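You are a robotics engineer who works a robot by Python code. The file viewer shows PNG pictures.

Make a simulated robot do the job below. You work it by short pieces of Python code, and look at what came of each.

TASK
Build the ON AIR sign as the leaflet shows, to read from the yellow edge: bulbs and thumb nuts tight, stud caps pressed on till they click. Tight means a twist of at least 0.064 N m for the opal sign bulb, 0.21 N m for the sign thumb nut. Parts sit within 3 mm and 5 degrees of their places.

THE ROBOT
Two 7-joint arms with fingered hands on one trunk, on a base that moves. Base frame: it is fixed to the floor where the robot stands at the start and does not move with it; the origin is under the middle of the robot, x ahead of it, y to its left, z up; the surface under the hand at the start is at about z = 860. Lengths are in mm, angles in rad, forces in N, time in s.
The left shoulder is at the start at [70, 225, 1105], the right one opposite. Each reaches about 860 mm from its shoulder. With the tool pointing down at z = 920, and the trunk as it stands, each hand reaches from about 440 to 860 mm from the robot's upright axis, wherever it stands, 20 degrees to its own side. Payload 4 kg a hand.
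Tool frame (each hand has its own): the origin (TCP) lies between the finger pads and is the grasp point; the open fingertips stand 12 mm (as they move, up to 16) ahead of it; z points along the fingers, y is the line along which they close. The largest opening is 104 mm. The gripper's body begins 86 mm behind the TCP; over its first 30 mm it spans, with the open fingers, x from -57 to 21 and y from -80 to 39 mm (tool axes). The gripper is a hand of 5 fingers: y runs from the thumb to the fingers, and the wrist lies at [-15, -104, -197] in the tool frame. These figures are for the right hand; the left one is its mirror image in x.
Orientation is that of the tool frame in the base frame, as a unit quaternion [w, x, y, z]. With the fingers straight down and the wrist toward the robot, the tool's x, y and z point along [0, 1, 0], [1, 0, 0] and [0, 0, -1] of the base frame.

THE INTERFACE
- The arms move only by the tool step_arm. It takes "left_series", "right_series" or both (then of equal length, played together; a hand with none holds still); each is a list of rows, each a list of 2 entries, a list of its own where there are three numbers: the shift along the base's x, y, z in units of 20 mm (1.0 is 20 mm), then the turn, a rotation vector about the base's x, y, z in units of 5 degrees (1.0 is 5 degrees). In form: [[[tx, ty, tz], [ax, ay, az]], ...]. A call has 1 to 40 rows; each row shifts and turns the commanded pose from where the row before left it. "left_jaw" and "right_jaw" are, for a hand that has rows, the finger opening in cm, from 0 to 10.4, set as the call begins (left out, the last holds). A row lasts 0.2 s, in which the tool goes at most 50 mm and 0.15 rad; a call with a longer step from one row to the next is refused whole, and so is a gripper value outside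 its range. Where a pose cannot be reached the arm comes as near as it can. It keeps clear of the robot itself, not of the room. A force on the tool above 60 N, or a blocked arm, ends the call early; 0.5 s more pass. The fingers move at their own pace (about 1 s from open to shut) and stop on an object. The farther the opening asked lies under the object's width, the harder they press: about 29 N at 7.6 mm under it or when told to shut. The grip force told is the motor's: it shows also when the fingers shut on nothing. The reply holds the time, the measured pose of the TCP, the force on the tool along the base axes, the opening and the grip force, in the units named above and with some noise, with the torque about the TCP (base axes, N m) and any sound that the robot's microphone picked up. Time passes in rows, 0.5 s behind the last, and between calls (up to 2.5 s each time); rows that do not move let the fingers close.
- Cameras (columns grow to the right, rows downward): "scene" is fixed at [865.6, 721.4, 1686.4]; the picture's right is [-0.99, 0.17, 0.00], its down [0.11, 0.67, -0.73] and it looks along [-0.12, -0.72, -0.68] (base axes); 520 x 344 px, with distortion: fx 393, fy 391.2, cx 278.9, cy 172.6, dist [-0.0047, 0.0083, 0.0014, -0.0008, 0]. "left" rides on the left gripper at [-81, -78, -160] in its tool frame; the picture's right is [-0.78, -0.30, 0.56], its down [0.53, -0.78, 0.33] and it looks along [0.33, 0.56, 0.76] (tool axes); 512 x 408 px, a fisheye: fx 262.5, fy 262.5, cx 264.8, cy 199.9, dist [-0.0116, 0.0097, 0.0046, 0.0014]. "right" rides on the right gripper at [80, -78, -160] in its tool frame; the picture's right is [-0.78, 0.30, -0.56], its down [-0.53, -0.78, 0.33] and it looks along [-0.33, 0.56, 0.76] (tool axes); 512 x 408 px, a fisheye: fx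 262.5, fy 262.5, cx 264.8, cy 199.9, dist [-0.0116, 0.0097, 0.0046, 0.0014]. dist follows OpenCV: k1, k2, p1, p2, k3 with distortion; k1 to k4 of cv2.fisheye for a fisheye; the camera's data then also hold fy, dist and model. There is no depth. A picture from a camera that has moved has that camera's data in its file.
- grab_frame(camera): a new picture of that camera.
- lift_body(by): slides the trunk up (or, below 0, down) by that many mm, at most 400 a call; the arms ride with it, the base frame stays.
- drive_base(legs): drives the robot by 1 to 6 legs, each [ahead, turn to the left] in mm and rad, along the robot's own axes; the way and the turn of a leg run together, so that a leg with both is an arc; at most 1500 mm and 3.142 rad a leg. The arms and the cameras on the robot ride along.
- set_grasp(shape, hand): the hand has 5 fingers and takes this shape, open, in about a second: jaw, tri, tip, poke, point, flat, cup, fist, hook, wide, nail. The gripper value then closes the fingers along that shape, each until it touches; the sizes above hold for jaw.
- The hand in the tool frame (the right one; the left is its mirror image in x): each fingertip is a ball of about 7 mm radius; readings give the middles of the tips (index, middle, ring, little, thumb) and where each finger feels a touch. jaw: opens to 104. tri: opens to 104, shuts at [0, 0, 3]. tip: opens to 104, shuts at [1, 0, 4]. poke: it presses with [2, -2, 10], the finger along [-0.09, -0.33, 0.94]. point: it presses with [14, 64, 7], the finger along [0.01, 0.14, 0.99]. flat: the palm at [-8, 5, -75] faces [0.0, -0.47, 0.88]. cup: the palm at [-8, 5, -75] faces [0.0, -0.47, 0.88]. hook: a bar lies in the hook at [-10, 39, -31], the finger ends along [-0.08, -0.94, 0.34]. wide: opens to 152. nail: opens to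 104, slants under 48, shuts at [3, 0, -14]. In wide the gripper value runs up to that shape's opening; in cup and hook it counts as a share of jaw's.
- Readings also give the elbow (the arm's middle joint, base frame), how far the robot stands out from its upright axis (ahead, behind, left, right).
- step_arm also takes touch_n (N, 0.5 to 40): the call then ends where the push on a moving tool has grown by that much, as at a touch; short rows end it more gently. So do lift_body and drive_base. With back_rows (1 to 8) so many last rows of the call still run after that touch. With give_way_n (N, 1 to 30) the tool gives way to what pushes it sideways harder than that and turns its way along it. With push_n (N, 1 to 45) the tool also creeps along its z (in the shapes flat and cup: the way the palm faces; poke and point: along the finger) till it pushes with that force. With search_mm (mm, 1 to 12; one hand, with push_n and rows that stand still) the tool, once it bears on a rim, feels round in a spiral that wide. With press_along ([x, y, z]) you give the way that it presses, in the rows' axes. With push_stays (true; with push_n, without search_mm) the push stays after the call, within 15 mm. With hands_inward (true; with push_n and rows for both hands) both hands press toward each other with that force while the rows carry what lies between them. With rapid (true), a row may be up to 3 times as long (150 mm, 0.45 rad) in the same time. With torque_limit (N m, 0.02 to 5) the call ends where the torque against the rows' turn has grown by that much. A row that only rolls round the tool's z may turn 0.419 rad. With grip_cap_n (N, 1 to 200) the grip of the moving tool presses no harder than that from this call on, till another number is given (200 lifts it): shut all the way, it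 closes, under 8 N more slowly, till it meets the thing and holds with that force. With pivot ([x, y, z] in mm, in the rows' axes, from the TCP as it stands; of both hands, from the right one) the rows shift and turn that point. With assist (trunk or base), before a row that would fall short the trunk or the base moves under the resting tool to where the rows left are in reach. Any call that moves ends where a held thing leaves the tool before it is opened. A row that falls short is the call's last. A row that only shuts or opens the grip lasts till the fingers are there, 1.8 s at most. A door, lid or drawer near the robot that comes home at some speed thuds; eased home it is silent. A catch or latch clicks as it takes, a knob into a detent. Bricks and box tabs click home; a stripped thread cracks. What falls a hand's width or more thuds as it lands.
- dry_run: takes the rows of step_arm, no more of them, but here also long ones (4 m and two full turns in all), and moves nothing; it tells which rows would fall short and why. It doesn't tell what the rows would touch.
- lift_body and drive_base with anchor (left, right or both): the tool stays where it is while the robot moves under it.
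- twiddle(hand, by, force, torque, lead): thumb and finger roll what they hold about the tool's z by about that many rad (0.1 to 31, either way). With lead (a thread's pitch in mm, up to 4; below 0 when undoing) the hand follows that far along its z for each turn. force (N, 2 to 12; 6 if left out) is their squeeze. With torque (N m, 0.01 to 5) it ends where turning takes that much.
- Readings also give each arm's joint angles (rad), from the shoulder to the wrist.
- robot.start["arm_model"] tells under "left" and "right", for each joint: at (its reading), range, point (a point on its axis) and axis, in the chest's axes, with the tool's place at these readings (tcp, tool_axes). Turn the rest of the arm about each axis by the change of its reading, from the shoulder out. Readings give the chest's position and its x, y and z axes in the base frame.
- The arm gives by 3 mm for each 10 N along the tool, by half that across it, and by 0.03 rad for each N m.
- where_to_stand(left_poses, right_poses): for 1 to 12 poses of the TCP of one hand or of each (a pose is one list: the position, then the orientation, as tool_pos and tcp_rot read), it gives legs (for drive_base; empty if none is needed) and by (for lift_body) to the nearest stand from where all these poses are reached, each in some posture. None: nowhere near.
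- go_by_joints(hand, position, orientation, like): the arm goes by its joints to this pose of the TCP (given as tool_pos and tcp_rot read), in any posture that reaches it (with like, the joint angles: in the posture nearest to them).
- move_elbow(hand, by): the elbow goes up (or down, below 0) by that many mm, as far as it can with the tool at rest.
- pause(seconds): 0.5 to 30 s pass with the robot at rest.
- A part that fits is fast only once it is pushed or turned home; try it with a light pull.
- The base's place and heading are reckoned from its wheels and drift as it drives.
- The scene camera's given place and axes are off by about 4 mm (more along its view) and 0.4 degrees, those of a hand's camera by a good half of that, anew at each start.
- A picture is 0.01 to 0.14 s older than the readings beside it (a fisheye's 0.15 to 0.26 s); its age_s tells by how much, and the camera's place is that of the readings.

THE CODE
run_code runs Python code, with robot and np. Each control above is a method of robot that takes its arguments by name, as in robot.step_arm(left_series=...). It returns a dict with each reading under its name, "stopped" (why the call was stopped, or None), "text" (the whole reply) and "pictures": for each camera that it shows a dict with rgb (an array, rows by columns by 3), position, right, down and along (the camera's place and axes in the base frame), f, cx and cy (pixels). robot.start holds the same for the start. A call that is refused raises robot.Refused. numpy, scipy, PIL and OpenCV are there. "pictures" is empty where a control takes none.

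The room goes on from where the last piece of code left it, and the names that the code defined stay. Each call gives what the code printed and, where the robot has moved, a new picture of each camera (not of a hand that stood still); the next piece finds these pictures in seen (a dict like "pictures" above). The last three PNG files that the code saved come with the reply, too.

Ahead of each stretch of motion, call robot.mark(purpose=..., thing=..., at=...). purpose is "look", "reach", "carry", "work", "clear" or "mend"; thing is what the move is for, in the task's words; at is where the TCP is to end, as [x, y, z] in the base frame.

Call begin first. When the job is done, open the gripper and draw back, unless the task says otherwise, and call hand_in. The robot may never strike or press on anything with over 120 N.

Request:
begin()

```text
The code runs in /workdir/runs/start0.
clock: 0.0
left_tool_pos: [562.1, 239.7, 1127.1]
left_tcp_rot: [0.0, 0.707, 0.707, -0.001]
left_contact_force: [-0.2, -0.1, 0.3]
left_ft_torque: [0.02, 0.01, 0.01]
left_finger_gap: 103.7
left_gripper_force: 0.0
left_shape: jaw
left_fingertips: [[-6.3, 58.4, 3.0], [11.0, 59.4, 4.3], [28.2, 59.7, -0.6], [42.3, 57.2, -18.9], [-0.6, -59.0, 2.1]]
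left_joint angles: [1.435, 0.642, -0.609, 1.73, 0.981, -2.011, 0.649]
left_elbow: [340.1, 412.6, 1083.3]
right_tool_pos: [467.8, -199.8, 1218.4]
right_tcp_rot: [-0.001, 0.707, 0.707, 0.001]
right_contact_force: [0.0, -0.1, 0.8]
right_ft_torque: [-0.02, 0.03, -0.04]
right_finger_gap: 103.4
right_gripper_force: 0.1
right_shape: jaw
right_fingertips: [[6.4, 57.9, 2.9], [-11.3, 58.9, 3.7], [-27.9, 58.8, 0.6], [-43.2, 57.1, -19.5], [-0.6, -59.9, 2.4]]
right_joint angles: [1.941, 0.747, -0.972, 1.808, -1.684, 2.011, -2.166]
right_elbow: [301.0, -439.1, 1205.8]
trunk travel left (down, up): [-600.0, 340.0]
robot x, y, heading: [-0.3, 1.5, -0.001]
stands out: [638.0, 270.0, 494.0, 517.0]
chest position: [0.1, 0.0, 1105.1]
chest axes: [[1.0, 0.0, -0.0002], [0.0, 1.0, 0.0], [0.0002, 0.0, 1.0]]
at 0 s; pictures: scene, right, left
```

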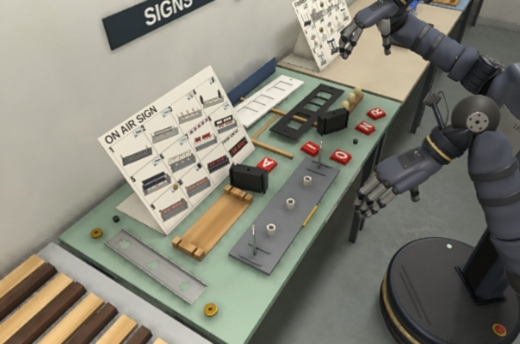

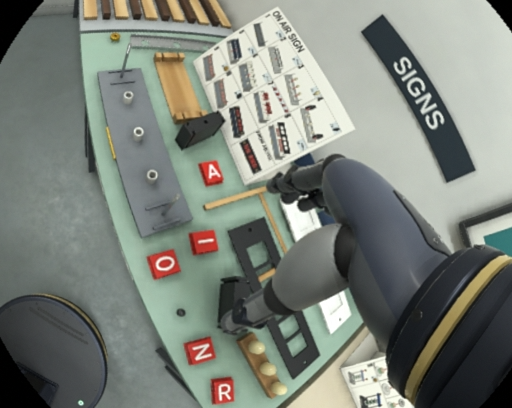

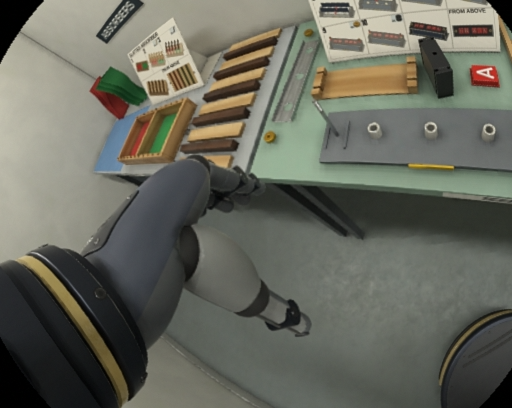

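```python
import cv2, json, os
from PIL import Image
print(os.getcwd())
print(robot.start.keys())
for k,p in robot.start['pictures'].items():
    print(k,{a:(b if a!='rgb' else b.shape) for a,b in p.items()})
print(robot.start['arm_model'])
def zoom(p, box, s, name, interp=cv2.INTER_CUBIC):
    im = p['rgb'] if isinstance(p,dict) else p
    x0,y0,x1,y1=box
    c=im[y0:y1,x0:x1]
    c=cv2.resize(c,None,fx=s,fy=s,interpolation=interp)
    Image.fromarray(c).save(name)
P0=robot.start['pictures']
zoom(P0['scene'],(90,55,270,240),6,'a.png')
zoom(P0['right'],(185,0,365,190),6,'b.png')
zoom(P0['scene'],(50,40,420,344),3,'c.png')
```

```text
/workdir/runs/start0
dict_keys(['stopped', 'text', 'clock', 'left_tool_pos', 'left_tcp_rot', 'left_contact_force', 'left_ft_torque', 'left_finger_gap', 'left_gripper_force', 'left_shape', 'left_fingertips', 'left_joint angles', 'left_elbow', 'right_tool_pos', 'right_tcp_rot', 'right_contact_force', 'right_ft_torque', 'right_finger_gap', 'right_gripper_force', 'right_shape', 'right_fingertips', 'right_joint angles', 'right_elbow', 'trunk travel left (down, up)', 'robot x, y, heading', 'stands out', 'chest position', 'chest axes', 'pictures', 'arm_model'])
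scene {'position': array([ 865.6,  721.4, 1686.4]), 'right': array([-0.9862,  0.1656,  0.    ]), 'down': array([ 0.1131,  0.6734, -0.7306]), 'along': array([-0.121 , -0.7205, -0.6828]), 'f': 393.0, 'cx': 278.9, 'cy': 172.6, 'fy': 391.2, 'dist': array([-0.0047,  0.0083,  0.0014, -0.0008,  0.    ]), 'model': 'radial', 'age_s': 0.053, 'rgb': (344, 520, 3)}
right {'position': array([ 389.3, -118.6, 1377.3]), 'right': array([ 0.2968, -0.7759,  0.5567]), 'down': array([-0.7763, -0.5355, -0.3325]), 'along': array([ 0.556 , -0.3335, -0.7612]), 'f': 262.5, 'cx': 264.8, 'cy': 199.9, 'fy': 262.5, 'dist': array([-0.0116,  0.0097,  0.0046,  0.0014]), 'model': 'fisheye', 'age_s': 0.247, 'rgb': (408, 512, 3)}
left {'position': array([ 483.7,  157.6, 1287.4]), 'right': array([-0.2956, -0.7774, -0.5552]), 'down': array([-0.7789,  0.5326, -0.3312]), 'along': array([ 0.5532,  0.3345, -0.763 ]), 'f': 262.5, 'cx': 264.8, 'cy': 199.9, 'fy': 262.5, 'dist': array([-0.0116,  0.0097,  0.0046,  0.0014]), 'model': 'fisheye', 'age_s': 0.223, 'rgb': (408, 512, 3)}
{'left': {'at': [1.43396, 0.64176, -0.60912, 1.72892, 0.98018, -2.0101, 0.64909], 'range': [[-1.15192, 2.96706], [-0.40143, 2.56563], [-2.56563, 2.56563], [0.03491, 2.51327], [-2.86234, 2.86234], [-2.00713, 2.00713], [-3.00197, 3.00197]], 'point': [[69.8, 155.0, 0.1], [69.8, 225.0, 0.1], [148.3, 284.3, -10.7], [340.7, 413.4, -20.6], [389.6, 369.5, 56.4], [457.1, 254.2, 219.4], [490.2, 254.2, 175.5]], 'axis': [[0.0, -1.0, 0.0], [0.1362, 0.0, 0.9907], [-0.7936, -0.5986, 0.1091], [0.4085, -0.6569, -0.6337], [-0.3204, 0.5469, -0.7735], [-0.4824, -0.7969, -0.3637], [-0.6016, -0.0004, 0.7988]], 'slides': [False, False, False, False, False, False, False], 'tcp': [561.5, 239.3, 22.2], 'tool_axes': [[-0.0006, 1.0, 0.0], [1.0, 0.0006, -0.0002], [-0.0002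, 0.0, -1.0]]}, 'right': {'at': [1.94098, 0.74718, -0.97267, 1.80868, -1.68424, 2.00975, -2.16648], 'range': [[-1.15192, 2.96706], [-0.40143, 2.56563], [-2.56563, 2.56563], [0.03491, 2.51327], [-2.86234, 2.86234], [-2.00713, 2.00713], [-3.00197, 3.00197]], 'point': [[69.8, -155.0, 0.1], [69.8, -225.0, 0.1], [137.5, -292.3, 26.4], [301.9, -437.1, 102.3], [331.5, -373.1, 174.9], [363.0, -215.2, 310.8], [396.2, -215.2, 266.9]], 'axis': [[0.0, -1.0, 0.0], [0.362, 0.0, -0.9322], [0.6839, -0.6795, 0.2655], [-0.6558, -0.4131, 0.6319], [0.1496, 0.7493, 0.6451], [-0.661, 0.561, -0.4983], [0.602, 0.0, -0.7985]], 'slides': [False, False, False, False, False, False, False], 'tcp': [467.5, -200.2, 113.6], 'tool_axes': [[0.0, 1.0, 0.0], [1.0, 0.0, 0.0002], [0.0002, 0.0, -1.0]]}}
at 0 s; pictures: a.png, b.png, c.png
```

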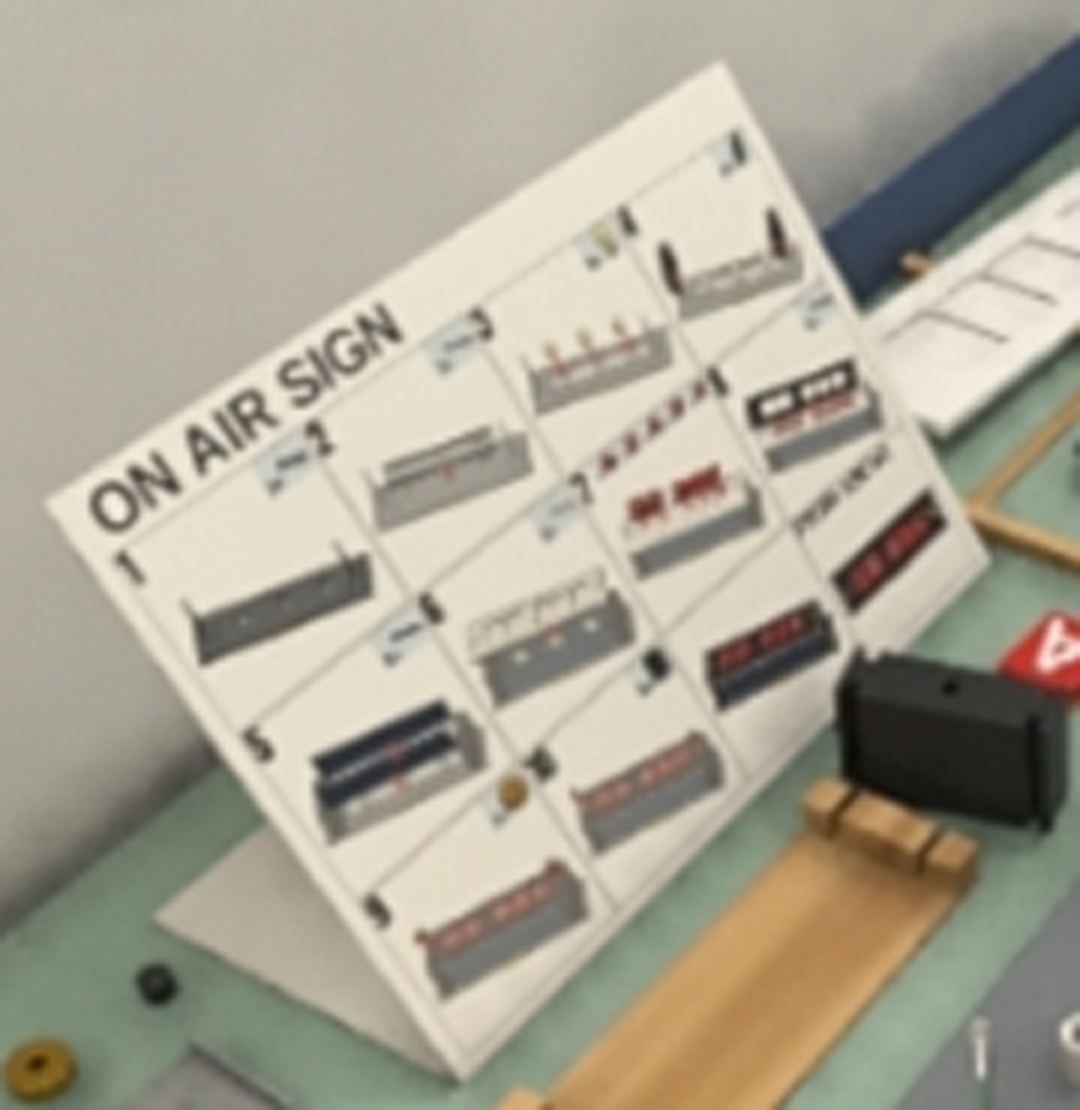

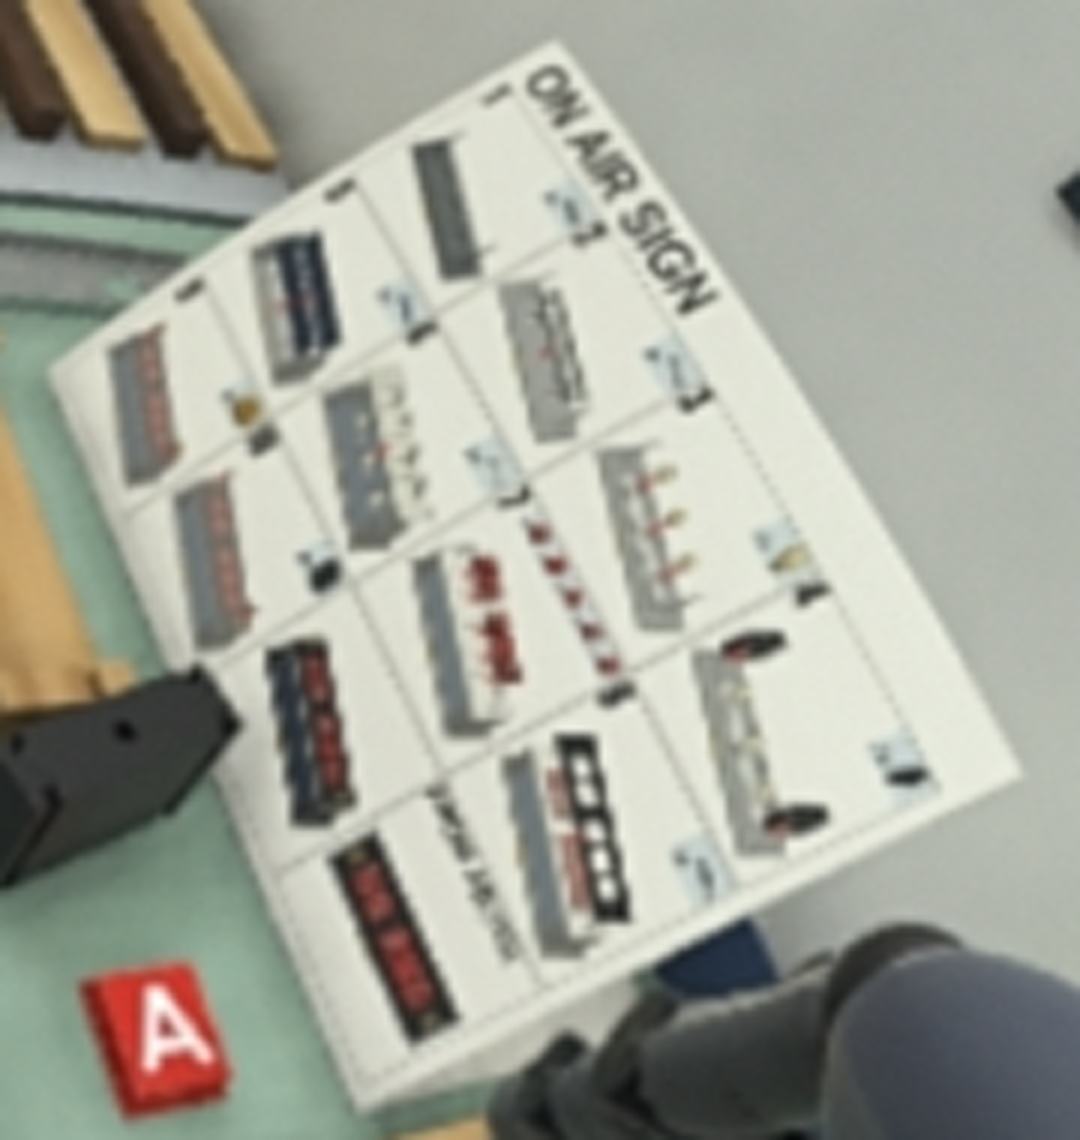

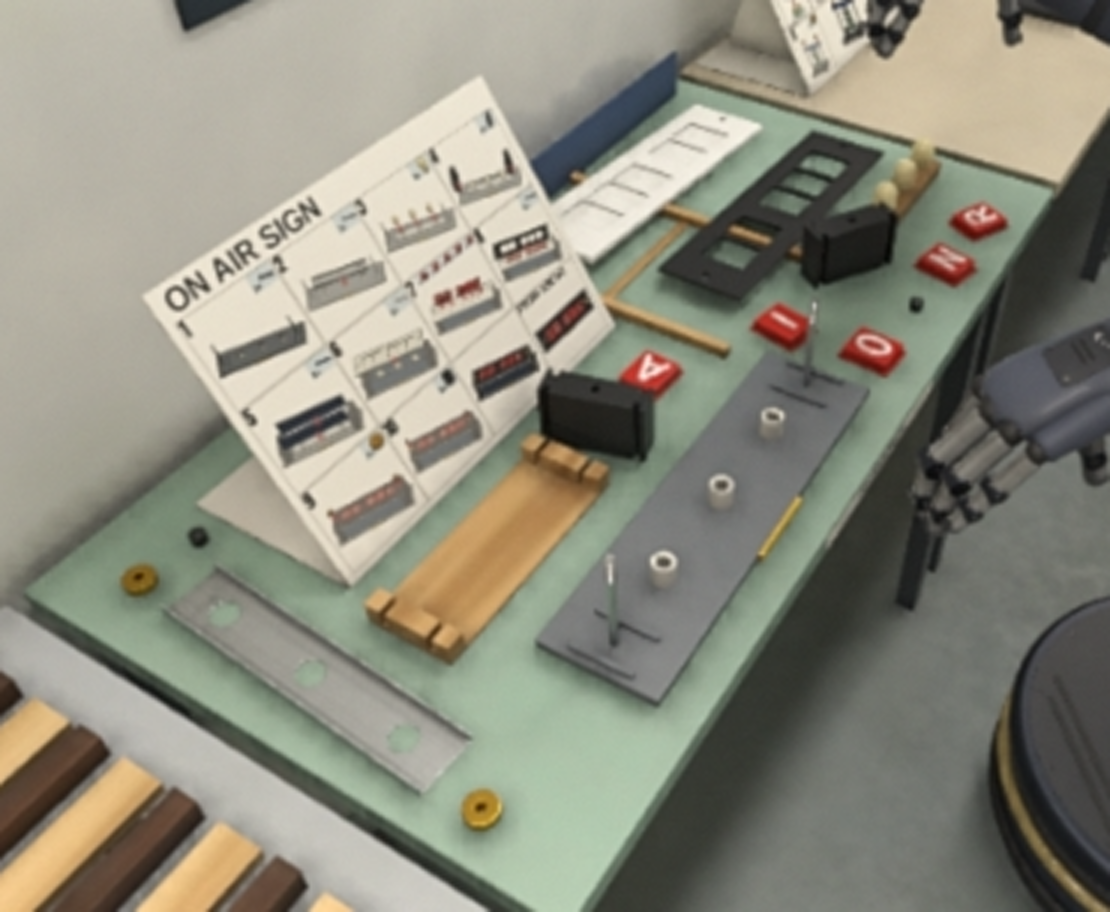

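```python
from scipy.spatial.transform import Rotation as Rot
def proj(p, X):
    X=np.asarray(X,float); sh=X.shape[:-1]; X=X.reshape(-1,3)
    d=X-np.asarray(p['position'])
    x=d@p['right']; y=d@p['down']; z=d@p['along']
    k=p['dist']
    if p['model']=='fisheye':
        r=np.hypot(x,y); th=np.arctan2(r,z)
        td=th*(1+k[0]*th**2+k[1]*th**4+k[2]*th**6+k[3]*th**8)
        s=td/np.maximum(r,1e-9)
        u=x*s; v=y*s
    else:
        z=np.where(z>1e-6,z,1e-6)
        a=x/z;b=y/z;r2=a*a+b*b
        f=1+k[0]*r2+k[1]*r2**2+k[4]*r2**3
        u=a*f+2*k[2]*a*b+k[3]*(r2+2*a*a); v=b*f+k[2]*(r2+2*b*b)+2*k[3]*a*b
    return np.stack([p['f']*u+p['cx'],p['fy']*v+p['cy']],-1).reshape(sh+(2,))
def ray(p, uv):
    u=(uv[0]-p['cx'])/p['f']; v=(uv[1]-p['cy'])/p['fy']; k=p['dist']
    if p['model']=='fisheye':
        td=np.hypot(u,v); th=td
        for i in range(20):
            th=td/(1+k[0]*th**2+k[1]*th**4+k[2]*th**6+k[3]*th**8)
        s=np.sin(th)/max(td,1e-9)
        d=np.array([u*s,v*s,np.cos(th)])
    else:
        a,b=u,v
        for i in range(20):
            r2=a*a+b*b; f=1+k[0]*r2+k[1]*r2**2+k[4]*r2**3
            a=(u-(2*k[2]*a*b+k[3]*(r2+2*a*a)))/f; b=(v-(k[2]*(r2+2*b*b)+2*k[3]*a*b))/f
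        d=np.array([a,b,1.]); d/=np.linalg.norm(d)
    w=d[0]*np.asarray(p['right'])+d[1]*np.asarray(p['down'])+d[2]*np.asarray(p['along'])
    return w/np.linalg.norm(w)
def onz(p,uv,z):
    d=ray(p,uv); o=np.asarray(p['position']); return o+d*(z-o[2])/d[2]
def tri(*obs):
    A=np.zeros((3,3));b=np.zeros(3)
    for p,uv in obs:
        d=ray(p,uv);M=np.eye(3)-np.outer(d,d);A+=M;b+=M@p['position']
    X=np.linalg.solve(A,b)
    return X,[np.round(proj(p,X)-uv,1) for p,uv in obs]
def ortho(p,xr,yr,z,s=2,name=None,grid=50,ret=False):
    # picture up = +x, picture left = +y
    xs=np.arange(xr[1],xr[0],-1/s); ys=np.arange(yr[1],yr[0],-1/s)
    Y,X=np.meshgrid(ys,xs)
    uv=proj(p,np.stack([X,Y,np.full_like(X,z)],-1)).astype(np.float32)
    im=cv2.remap(p['rgb'],uv[...,0],uv[...,1],cv2.INTER_CUBIC)
    im=np.ascontiguousarray(im)
    if ret: return im
    if grid:
        ov=im.copy()
        for x in np.arange(np.ceil(xr[0]/grid)*grid,xr[1],grid):
            r=int(round((xr[1]-x)*s)); cv2.line(ov,(0,r),(im.shape[1],r),(255,255,0),1)
        for y in np.arange(np.ceil(yr[0]/grid)*grid,yr[1],grid):
            c=int(round((yr[1]-y)*s)); cv2.line(ov,(c,0),(c,im.shape[0]),(255,255,0),1)
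        im=cv2.addWeighted(ov,0.35,im,0.65,0)
        for x in np.arange(np.ceil(xr[0]/grid)*grid,xr[1],grid):
            r=int(round((xr[1]-x)*s)); cv2.putText(im,str(int(x)),(2,r-2),0,0.4,(0,255,255),1)
        for y in np.arange(np.ceil(yr[0]/grid)*grid,yr[1],grid):
            c=int(round((yr[1]-y)*s)); cv2.putText(im,str(int(y)),(c+2,12),0,0.4,(0,255,255),1)
    if name: Image.fromarray(im).save(name)
    return im
def avg(cam,n=8):
    ims=[]
    for i in range(n):
        r=robot.grab_frame(camera=cam); p=r['pictures'][cam]; ims.append(p['rgb'].astype(np.float32))
    q=dict(p); q['rgb']=np.clip(np.mean(ims,0)+.5,0,255).astype(np.uint8); return q
A0={c:avg(c,6) for c in ['scene','left','right']}
for c,n in zip(['scene','left','right'],'abc'):
    ortho(A0[c],(450,1150),(-650,600),860,1.3,n+'.png')
    print(A0[c]['position'])
```

```text
[ 865.6  721.4 1686.4]
[ 483.7  157.6 1287.4]
[ 389.3 -118.6 1377.3]
at 0 s; pictures: a.png, b.png, c.png
```

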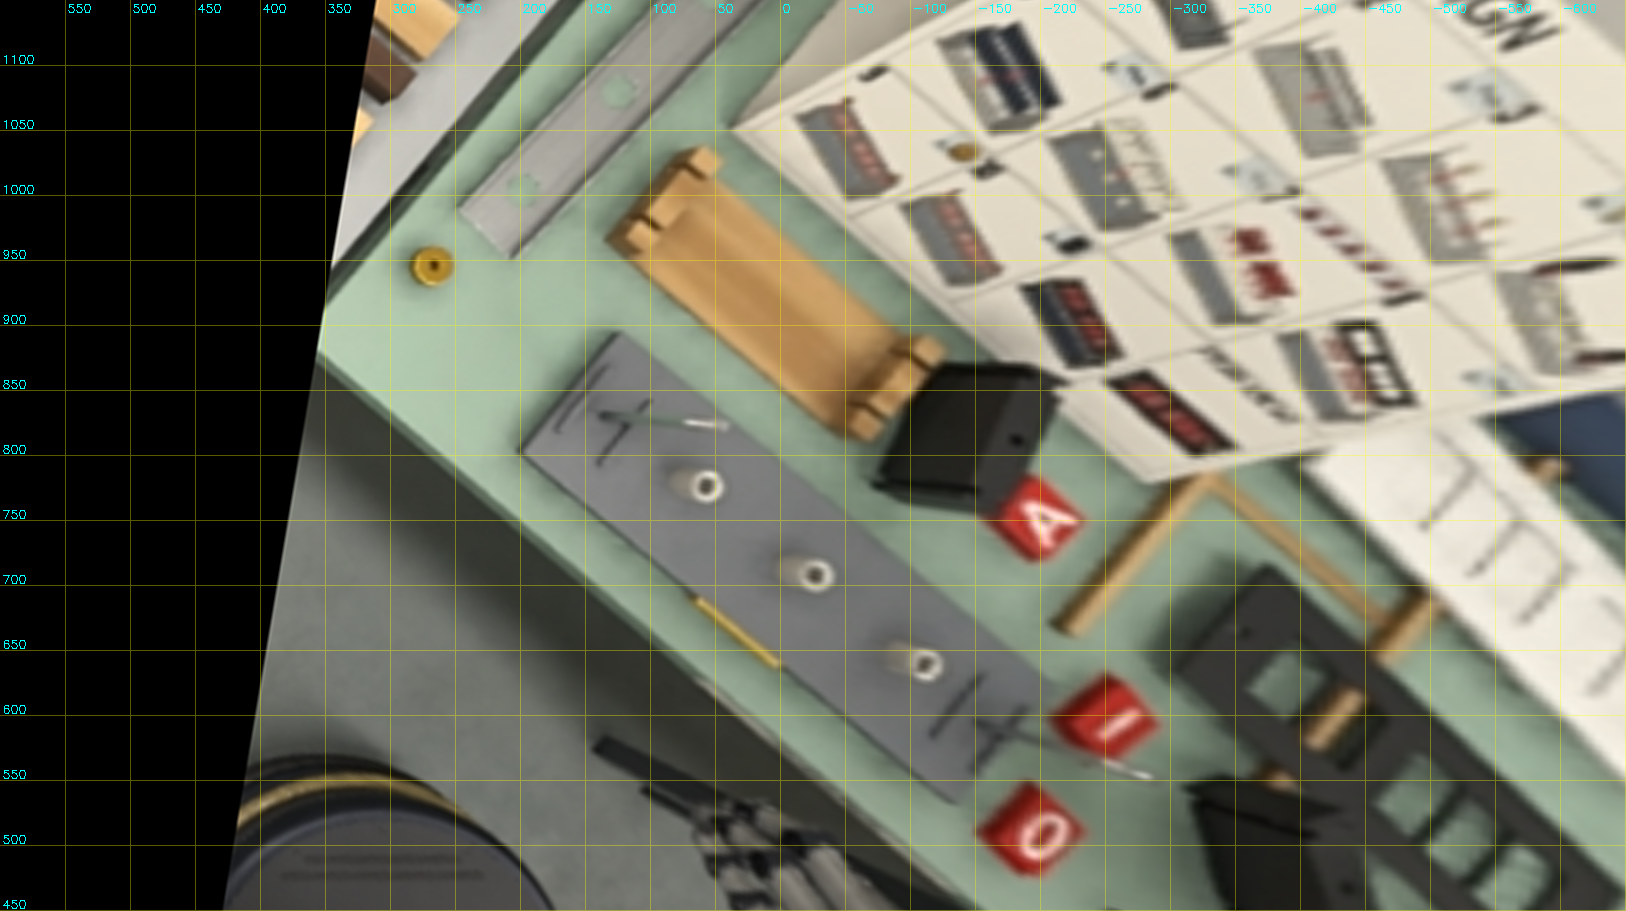

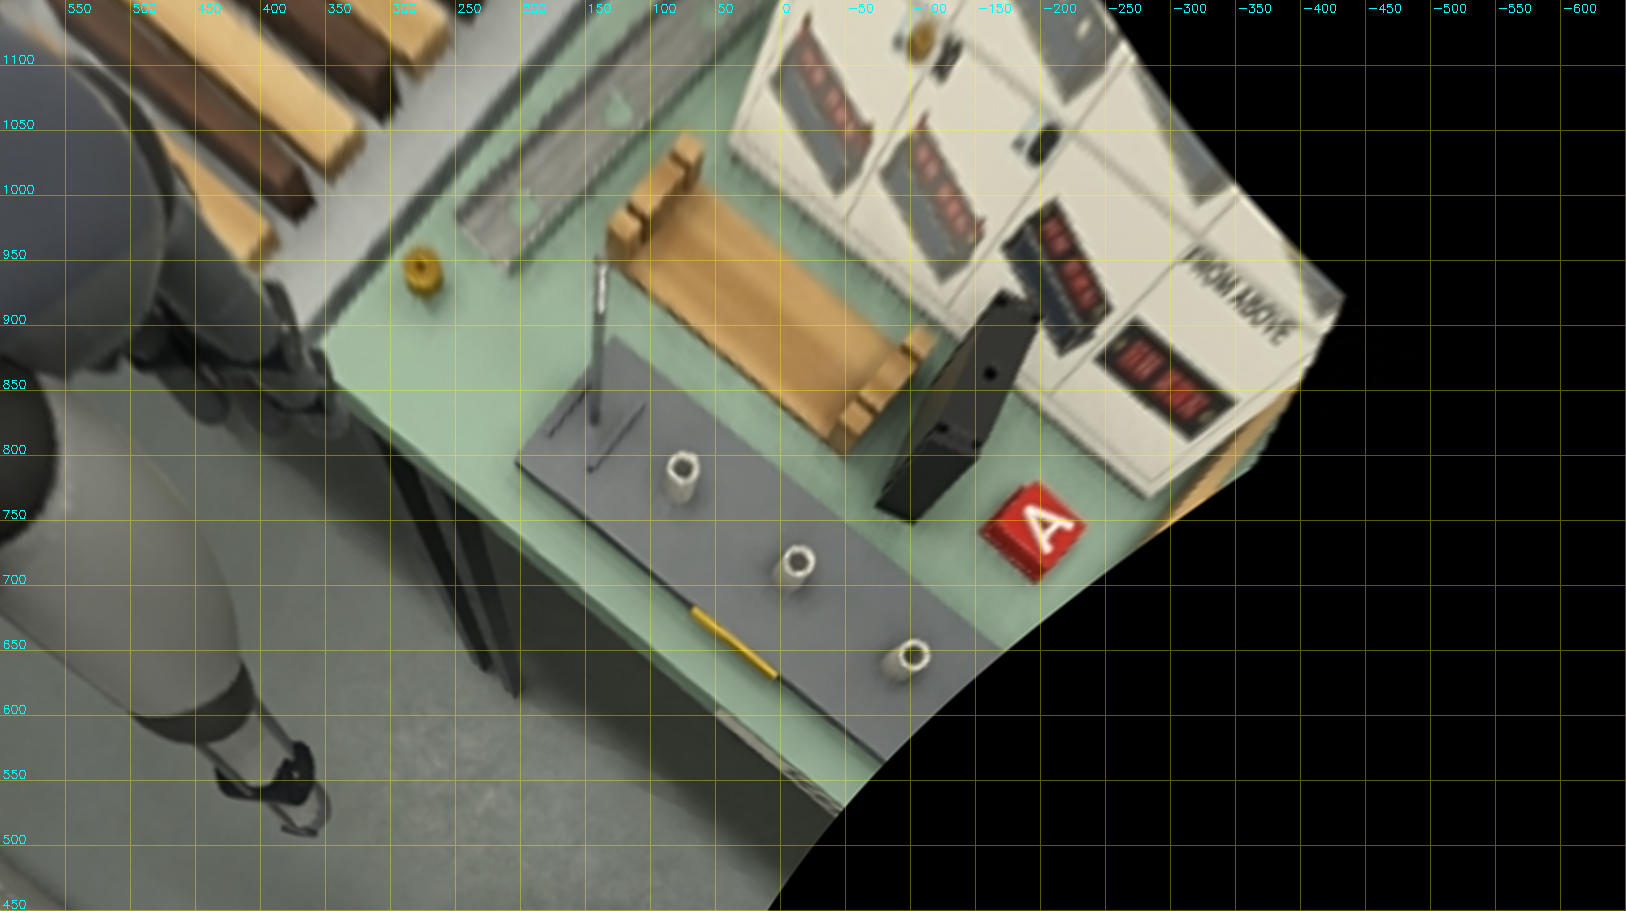

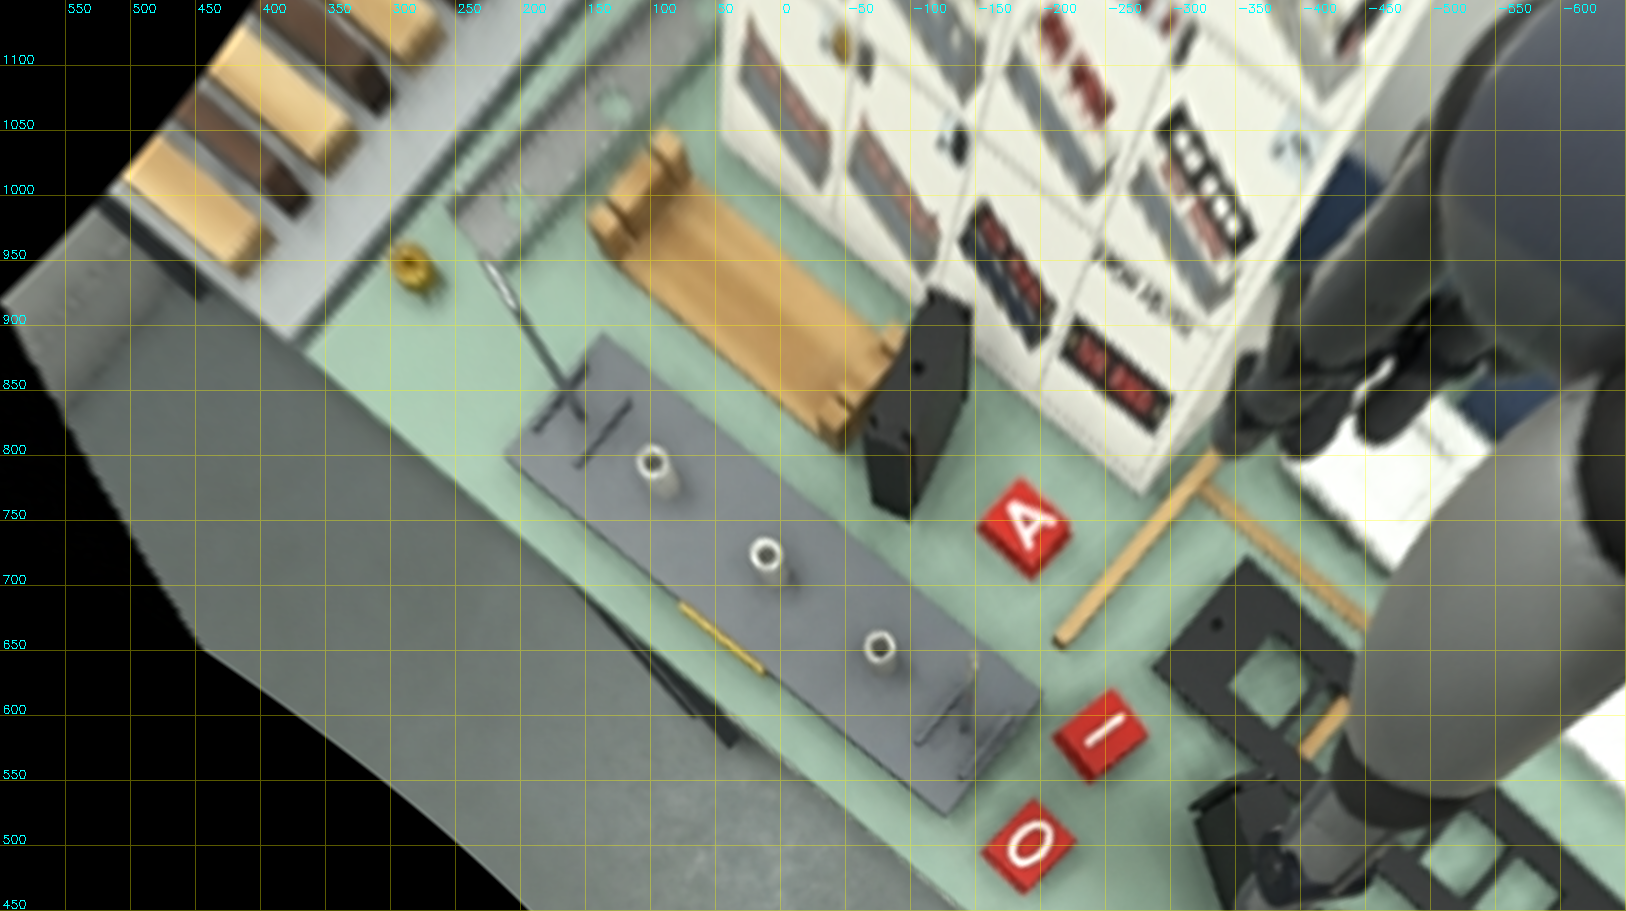

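```python
TH=np.radians(-39.3); TO=np.array([697.,5.,0])
def Rz(a): return np.array([[np.cos(a),-np.sin(a),0],[np.sin(a),np.cos(a),0],[0,0,1]])
def T2B(X): return np.asarray(X,float)@Rz(TH).T+TO
def B2T(X): return (np.asarray(X,float)-TO)@Rz(TH)
def camT(p):
    q=dict(p); q['position']=B2T(p['position'])
    for k in ['right','down','along']: q[k]=np.asarray(p[k])@Rz(TH)
    return q
for c,n in zip(['scene','left','right'],'abc'):
    ortho(camT(A0[c]),(-150,650),(-900,550),860,1.15,n+'.png')
```

```text
at 0 s; pictures: a.png, b.png, c.png
```

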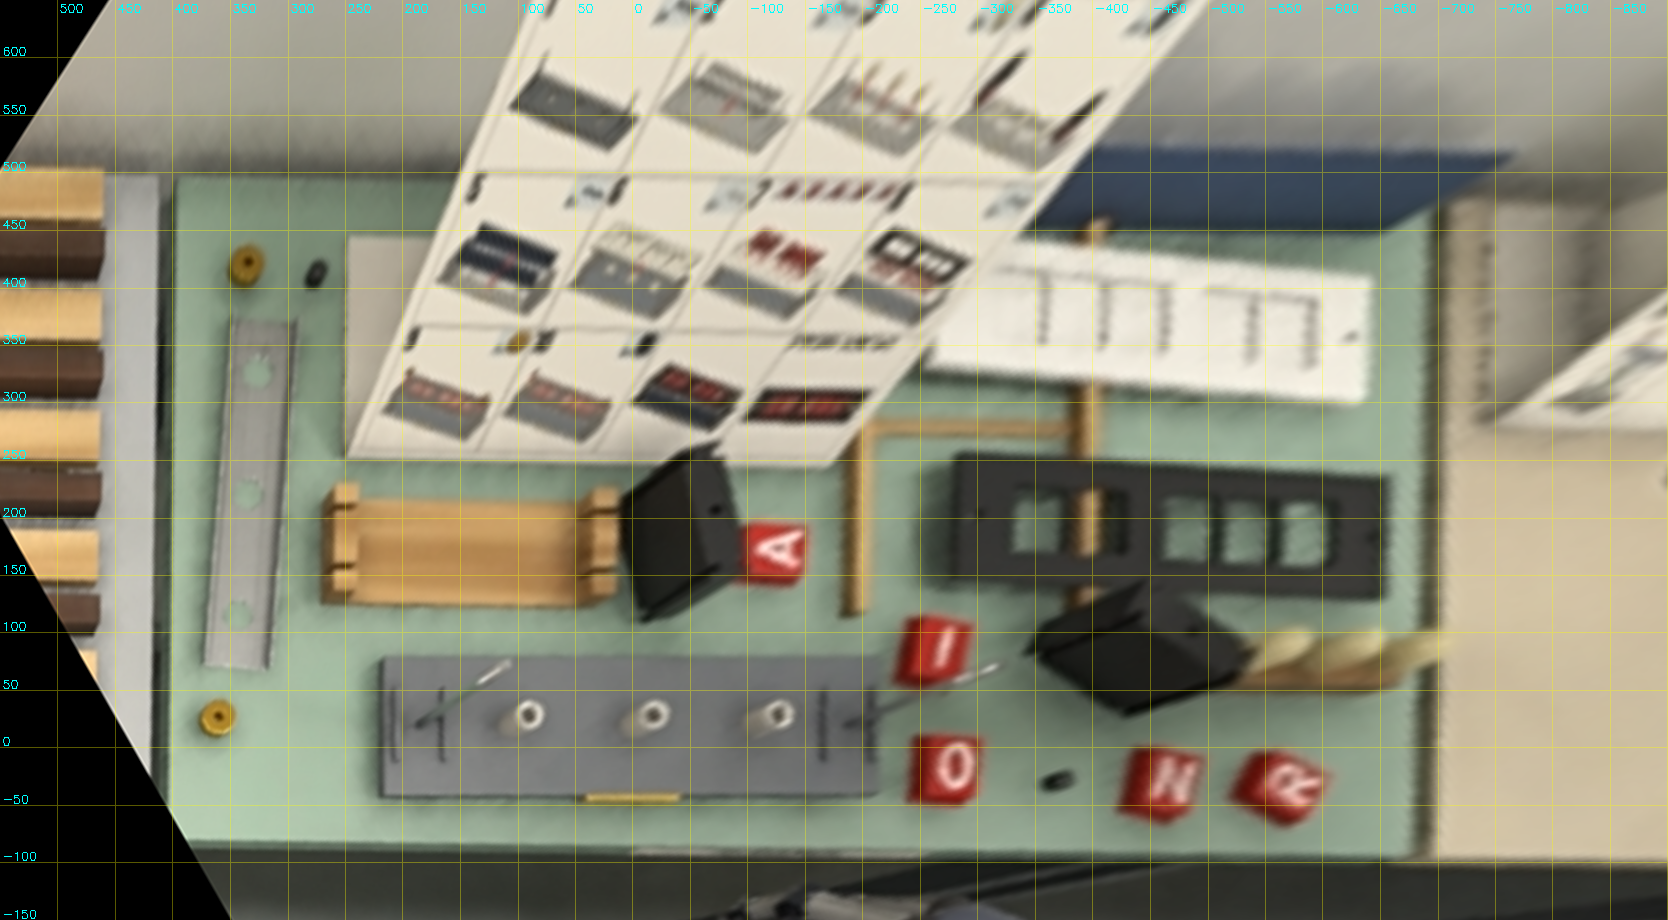

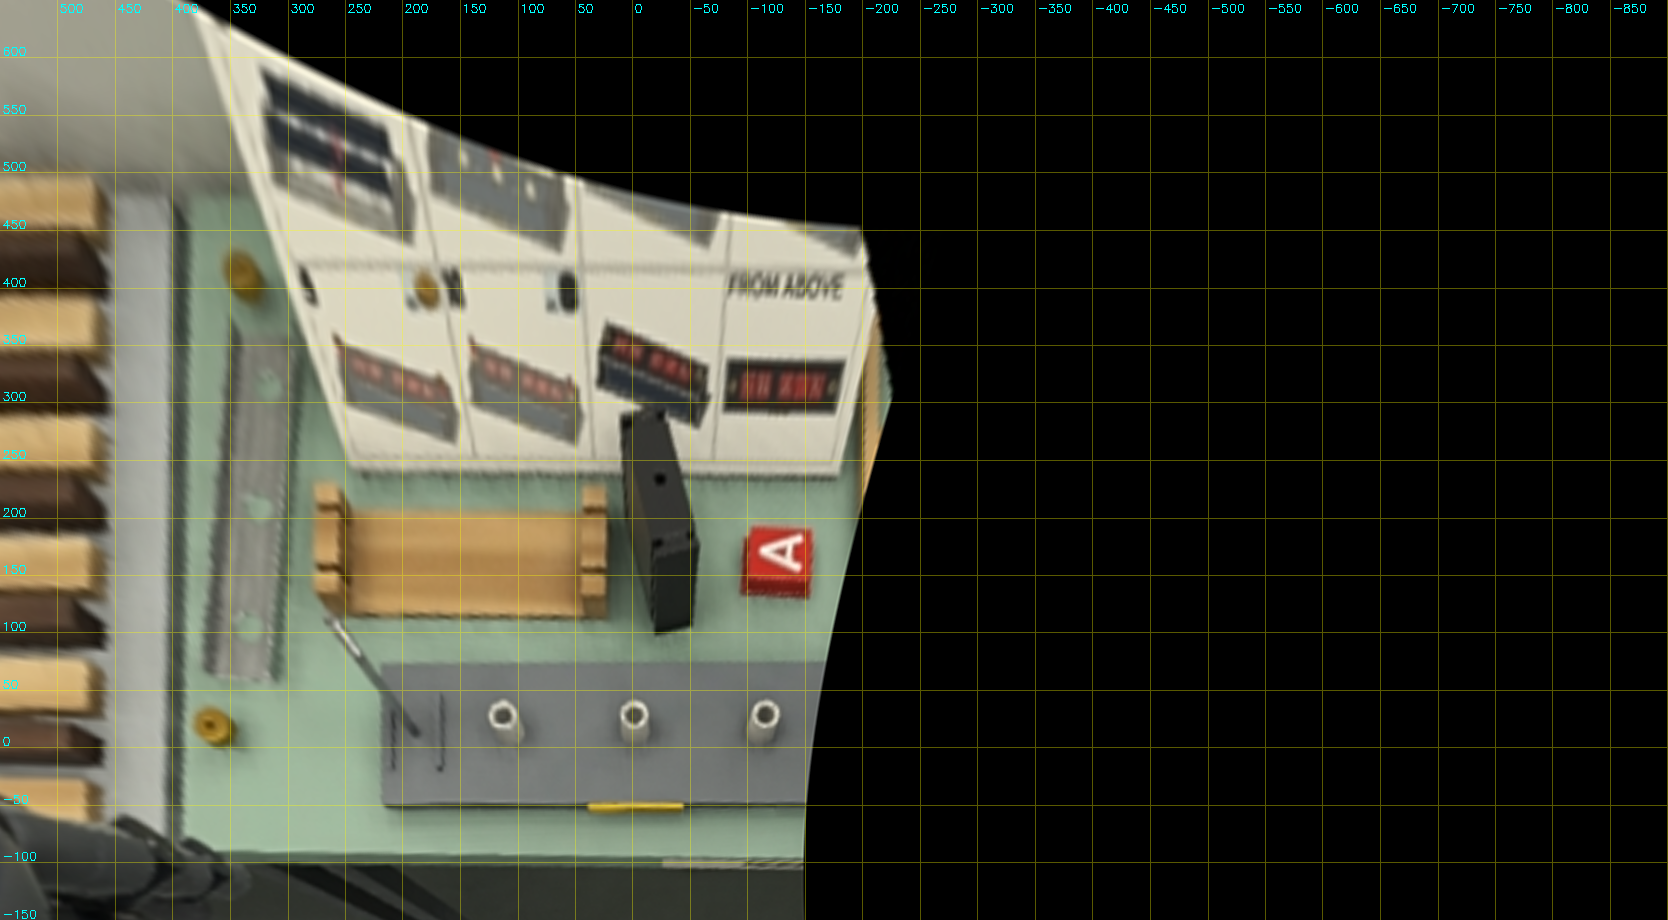

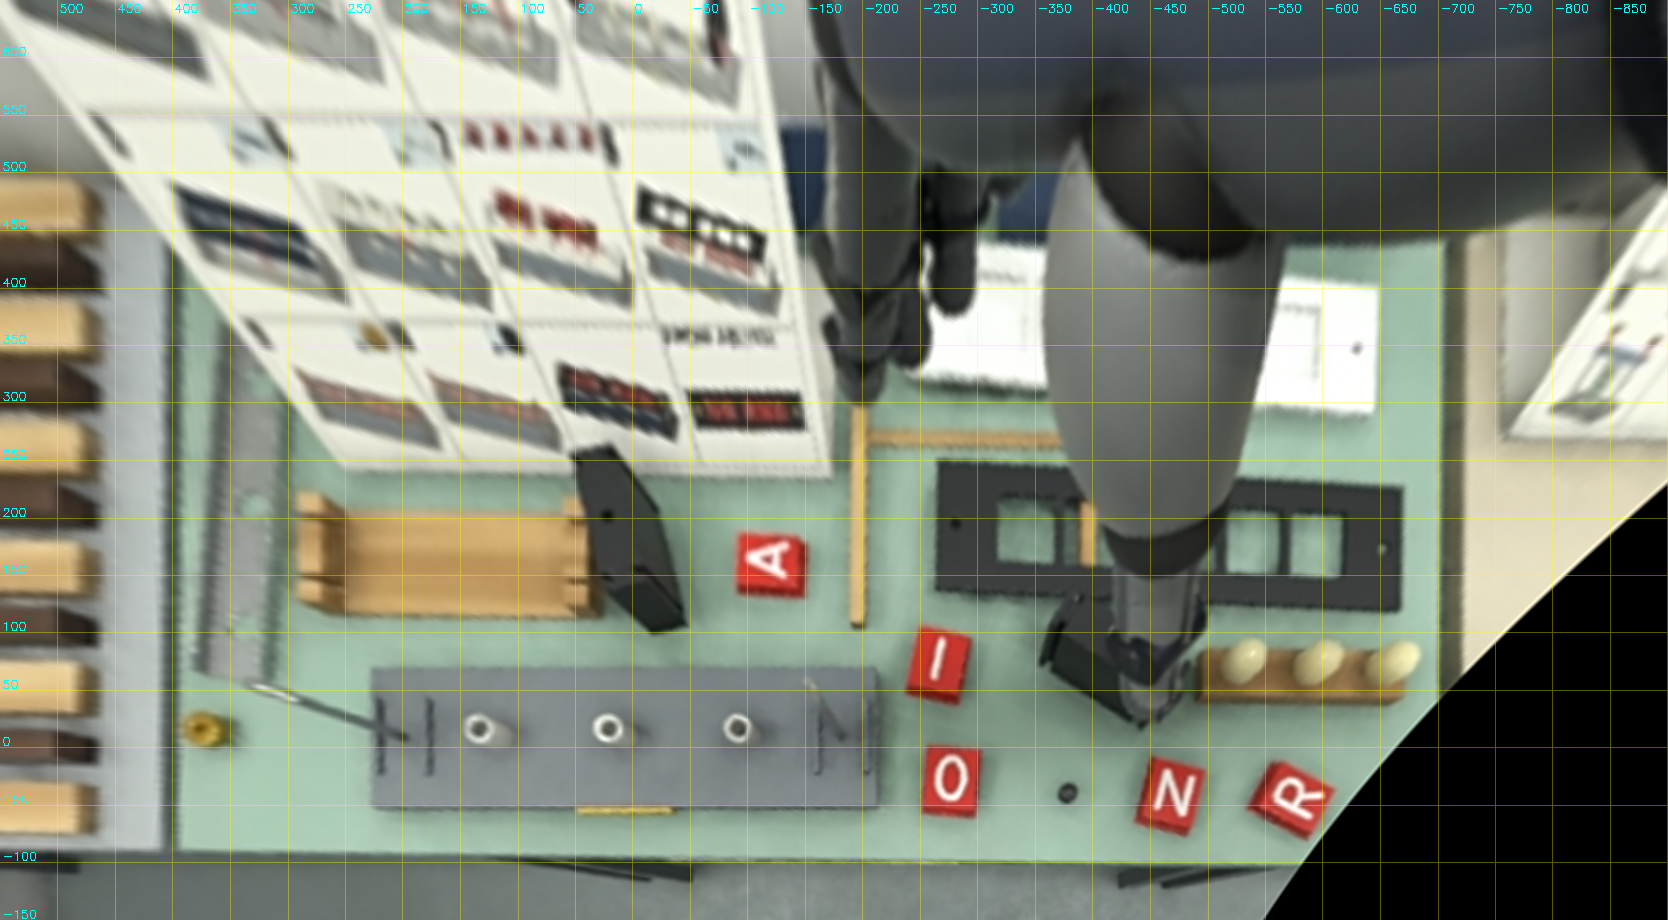

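```python
S0=avg('scene',24); R0=avg('right',16)
zoom(S0,(215,45,395,175),7,'a.png',cv2.INTER_LANCZOS4)
zoom(R0,(190,130,370,408),4,'b.png',cv2.INTER_LANCZOS4)
zoom(S0,(60,150,300,335),5,'c.png',cv2.INTER_LANCZOS4)
```

```text
at 0 s; pictures: a.png, b.png, c.png
```

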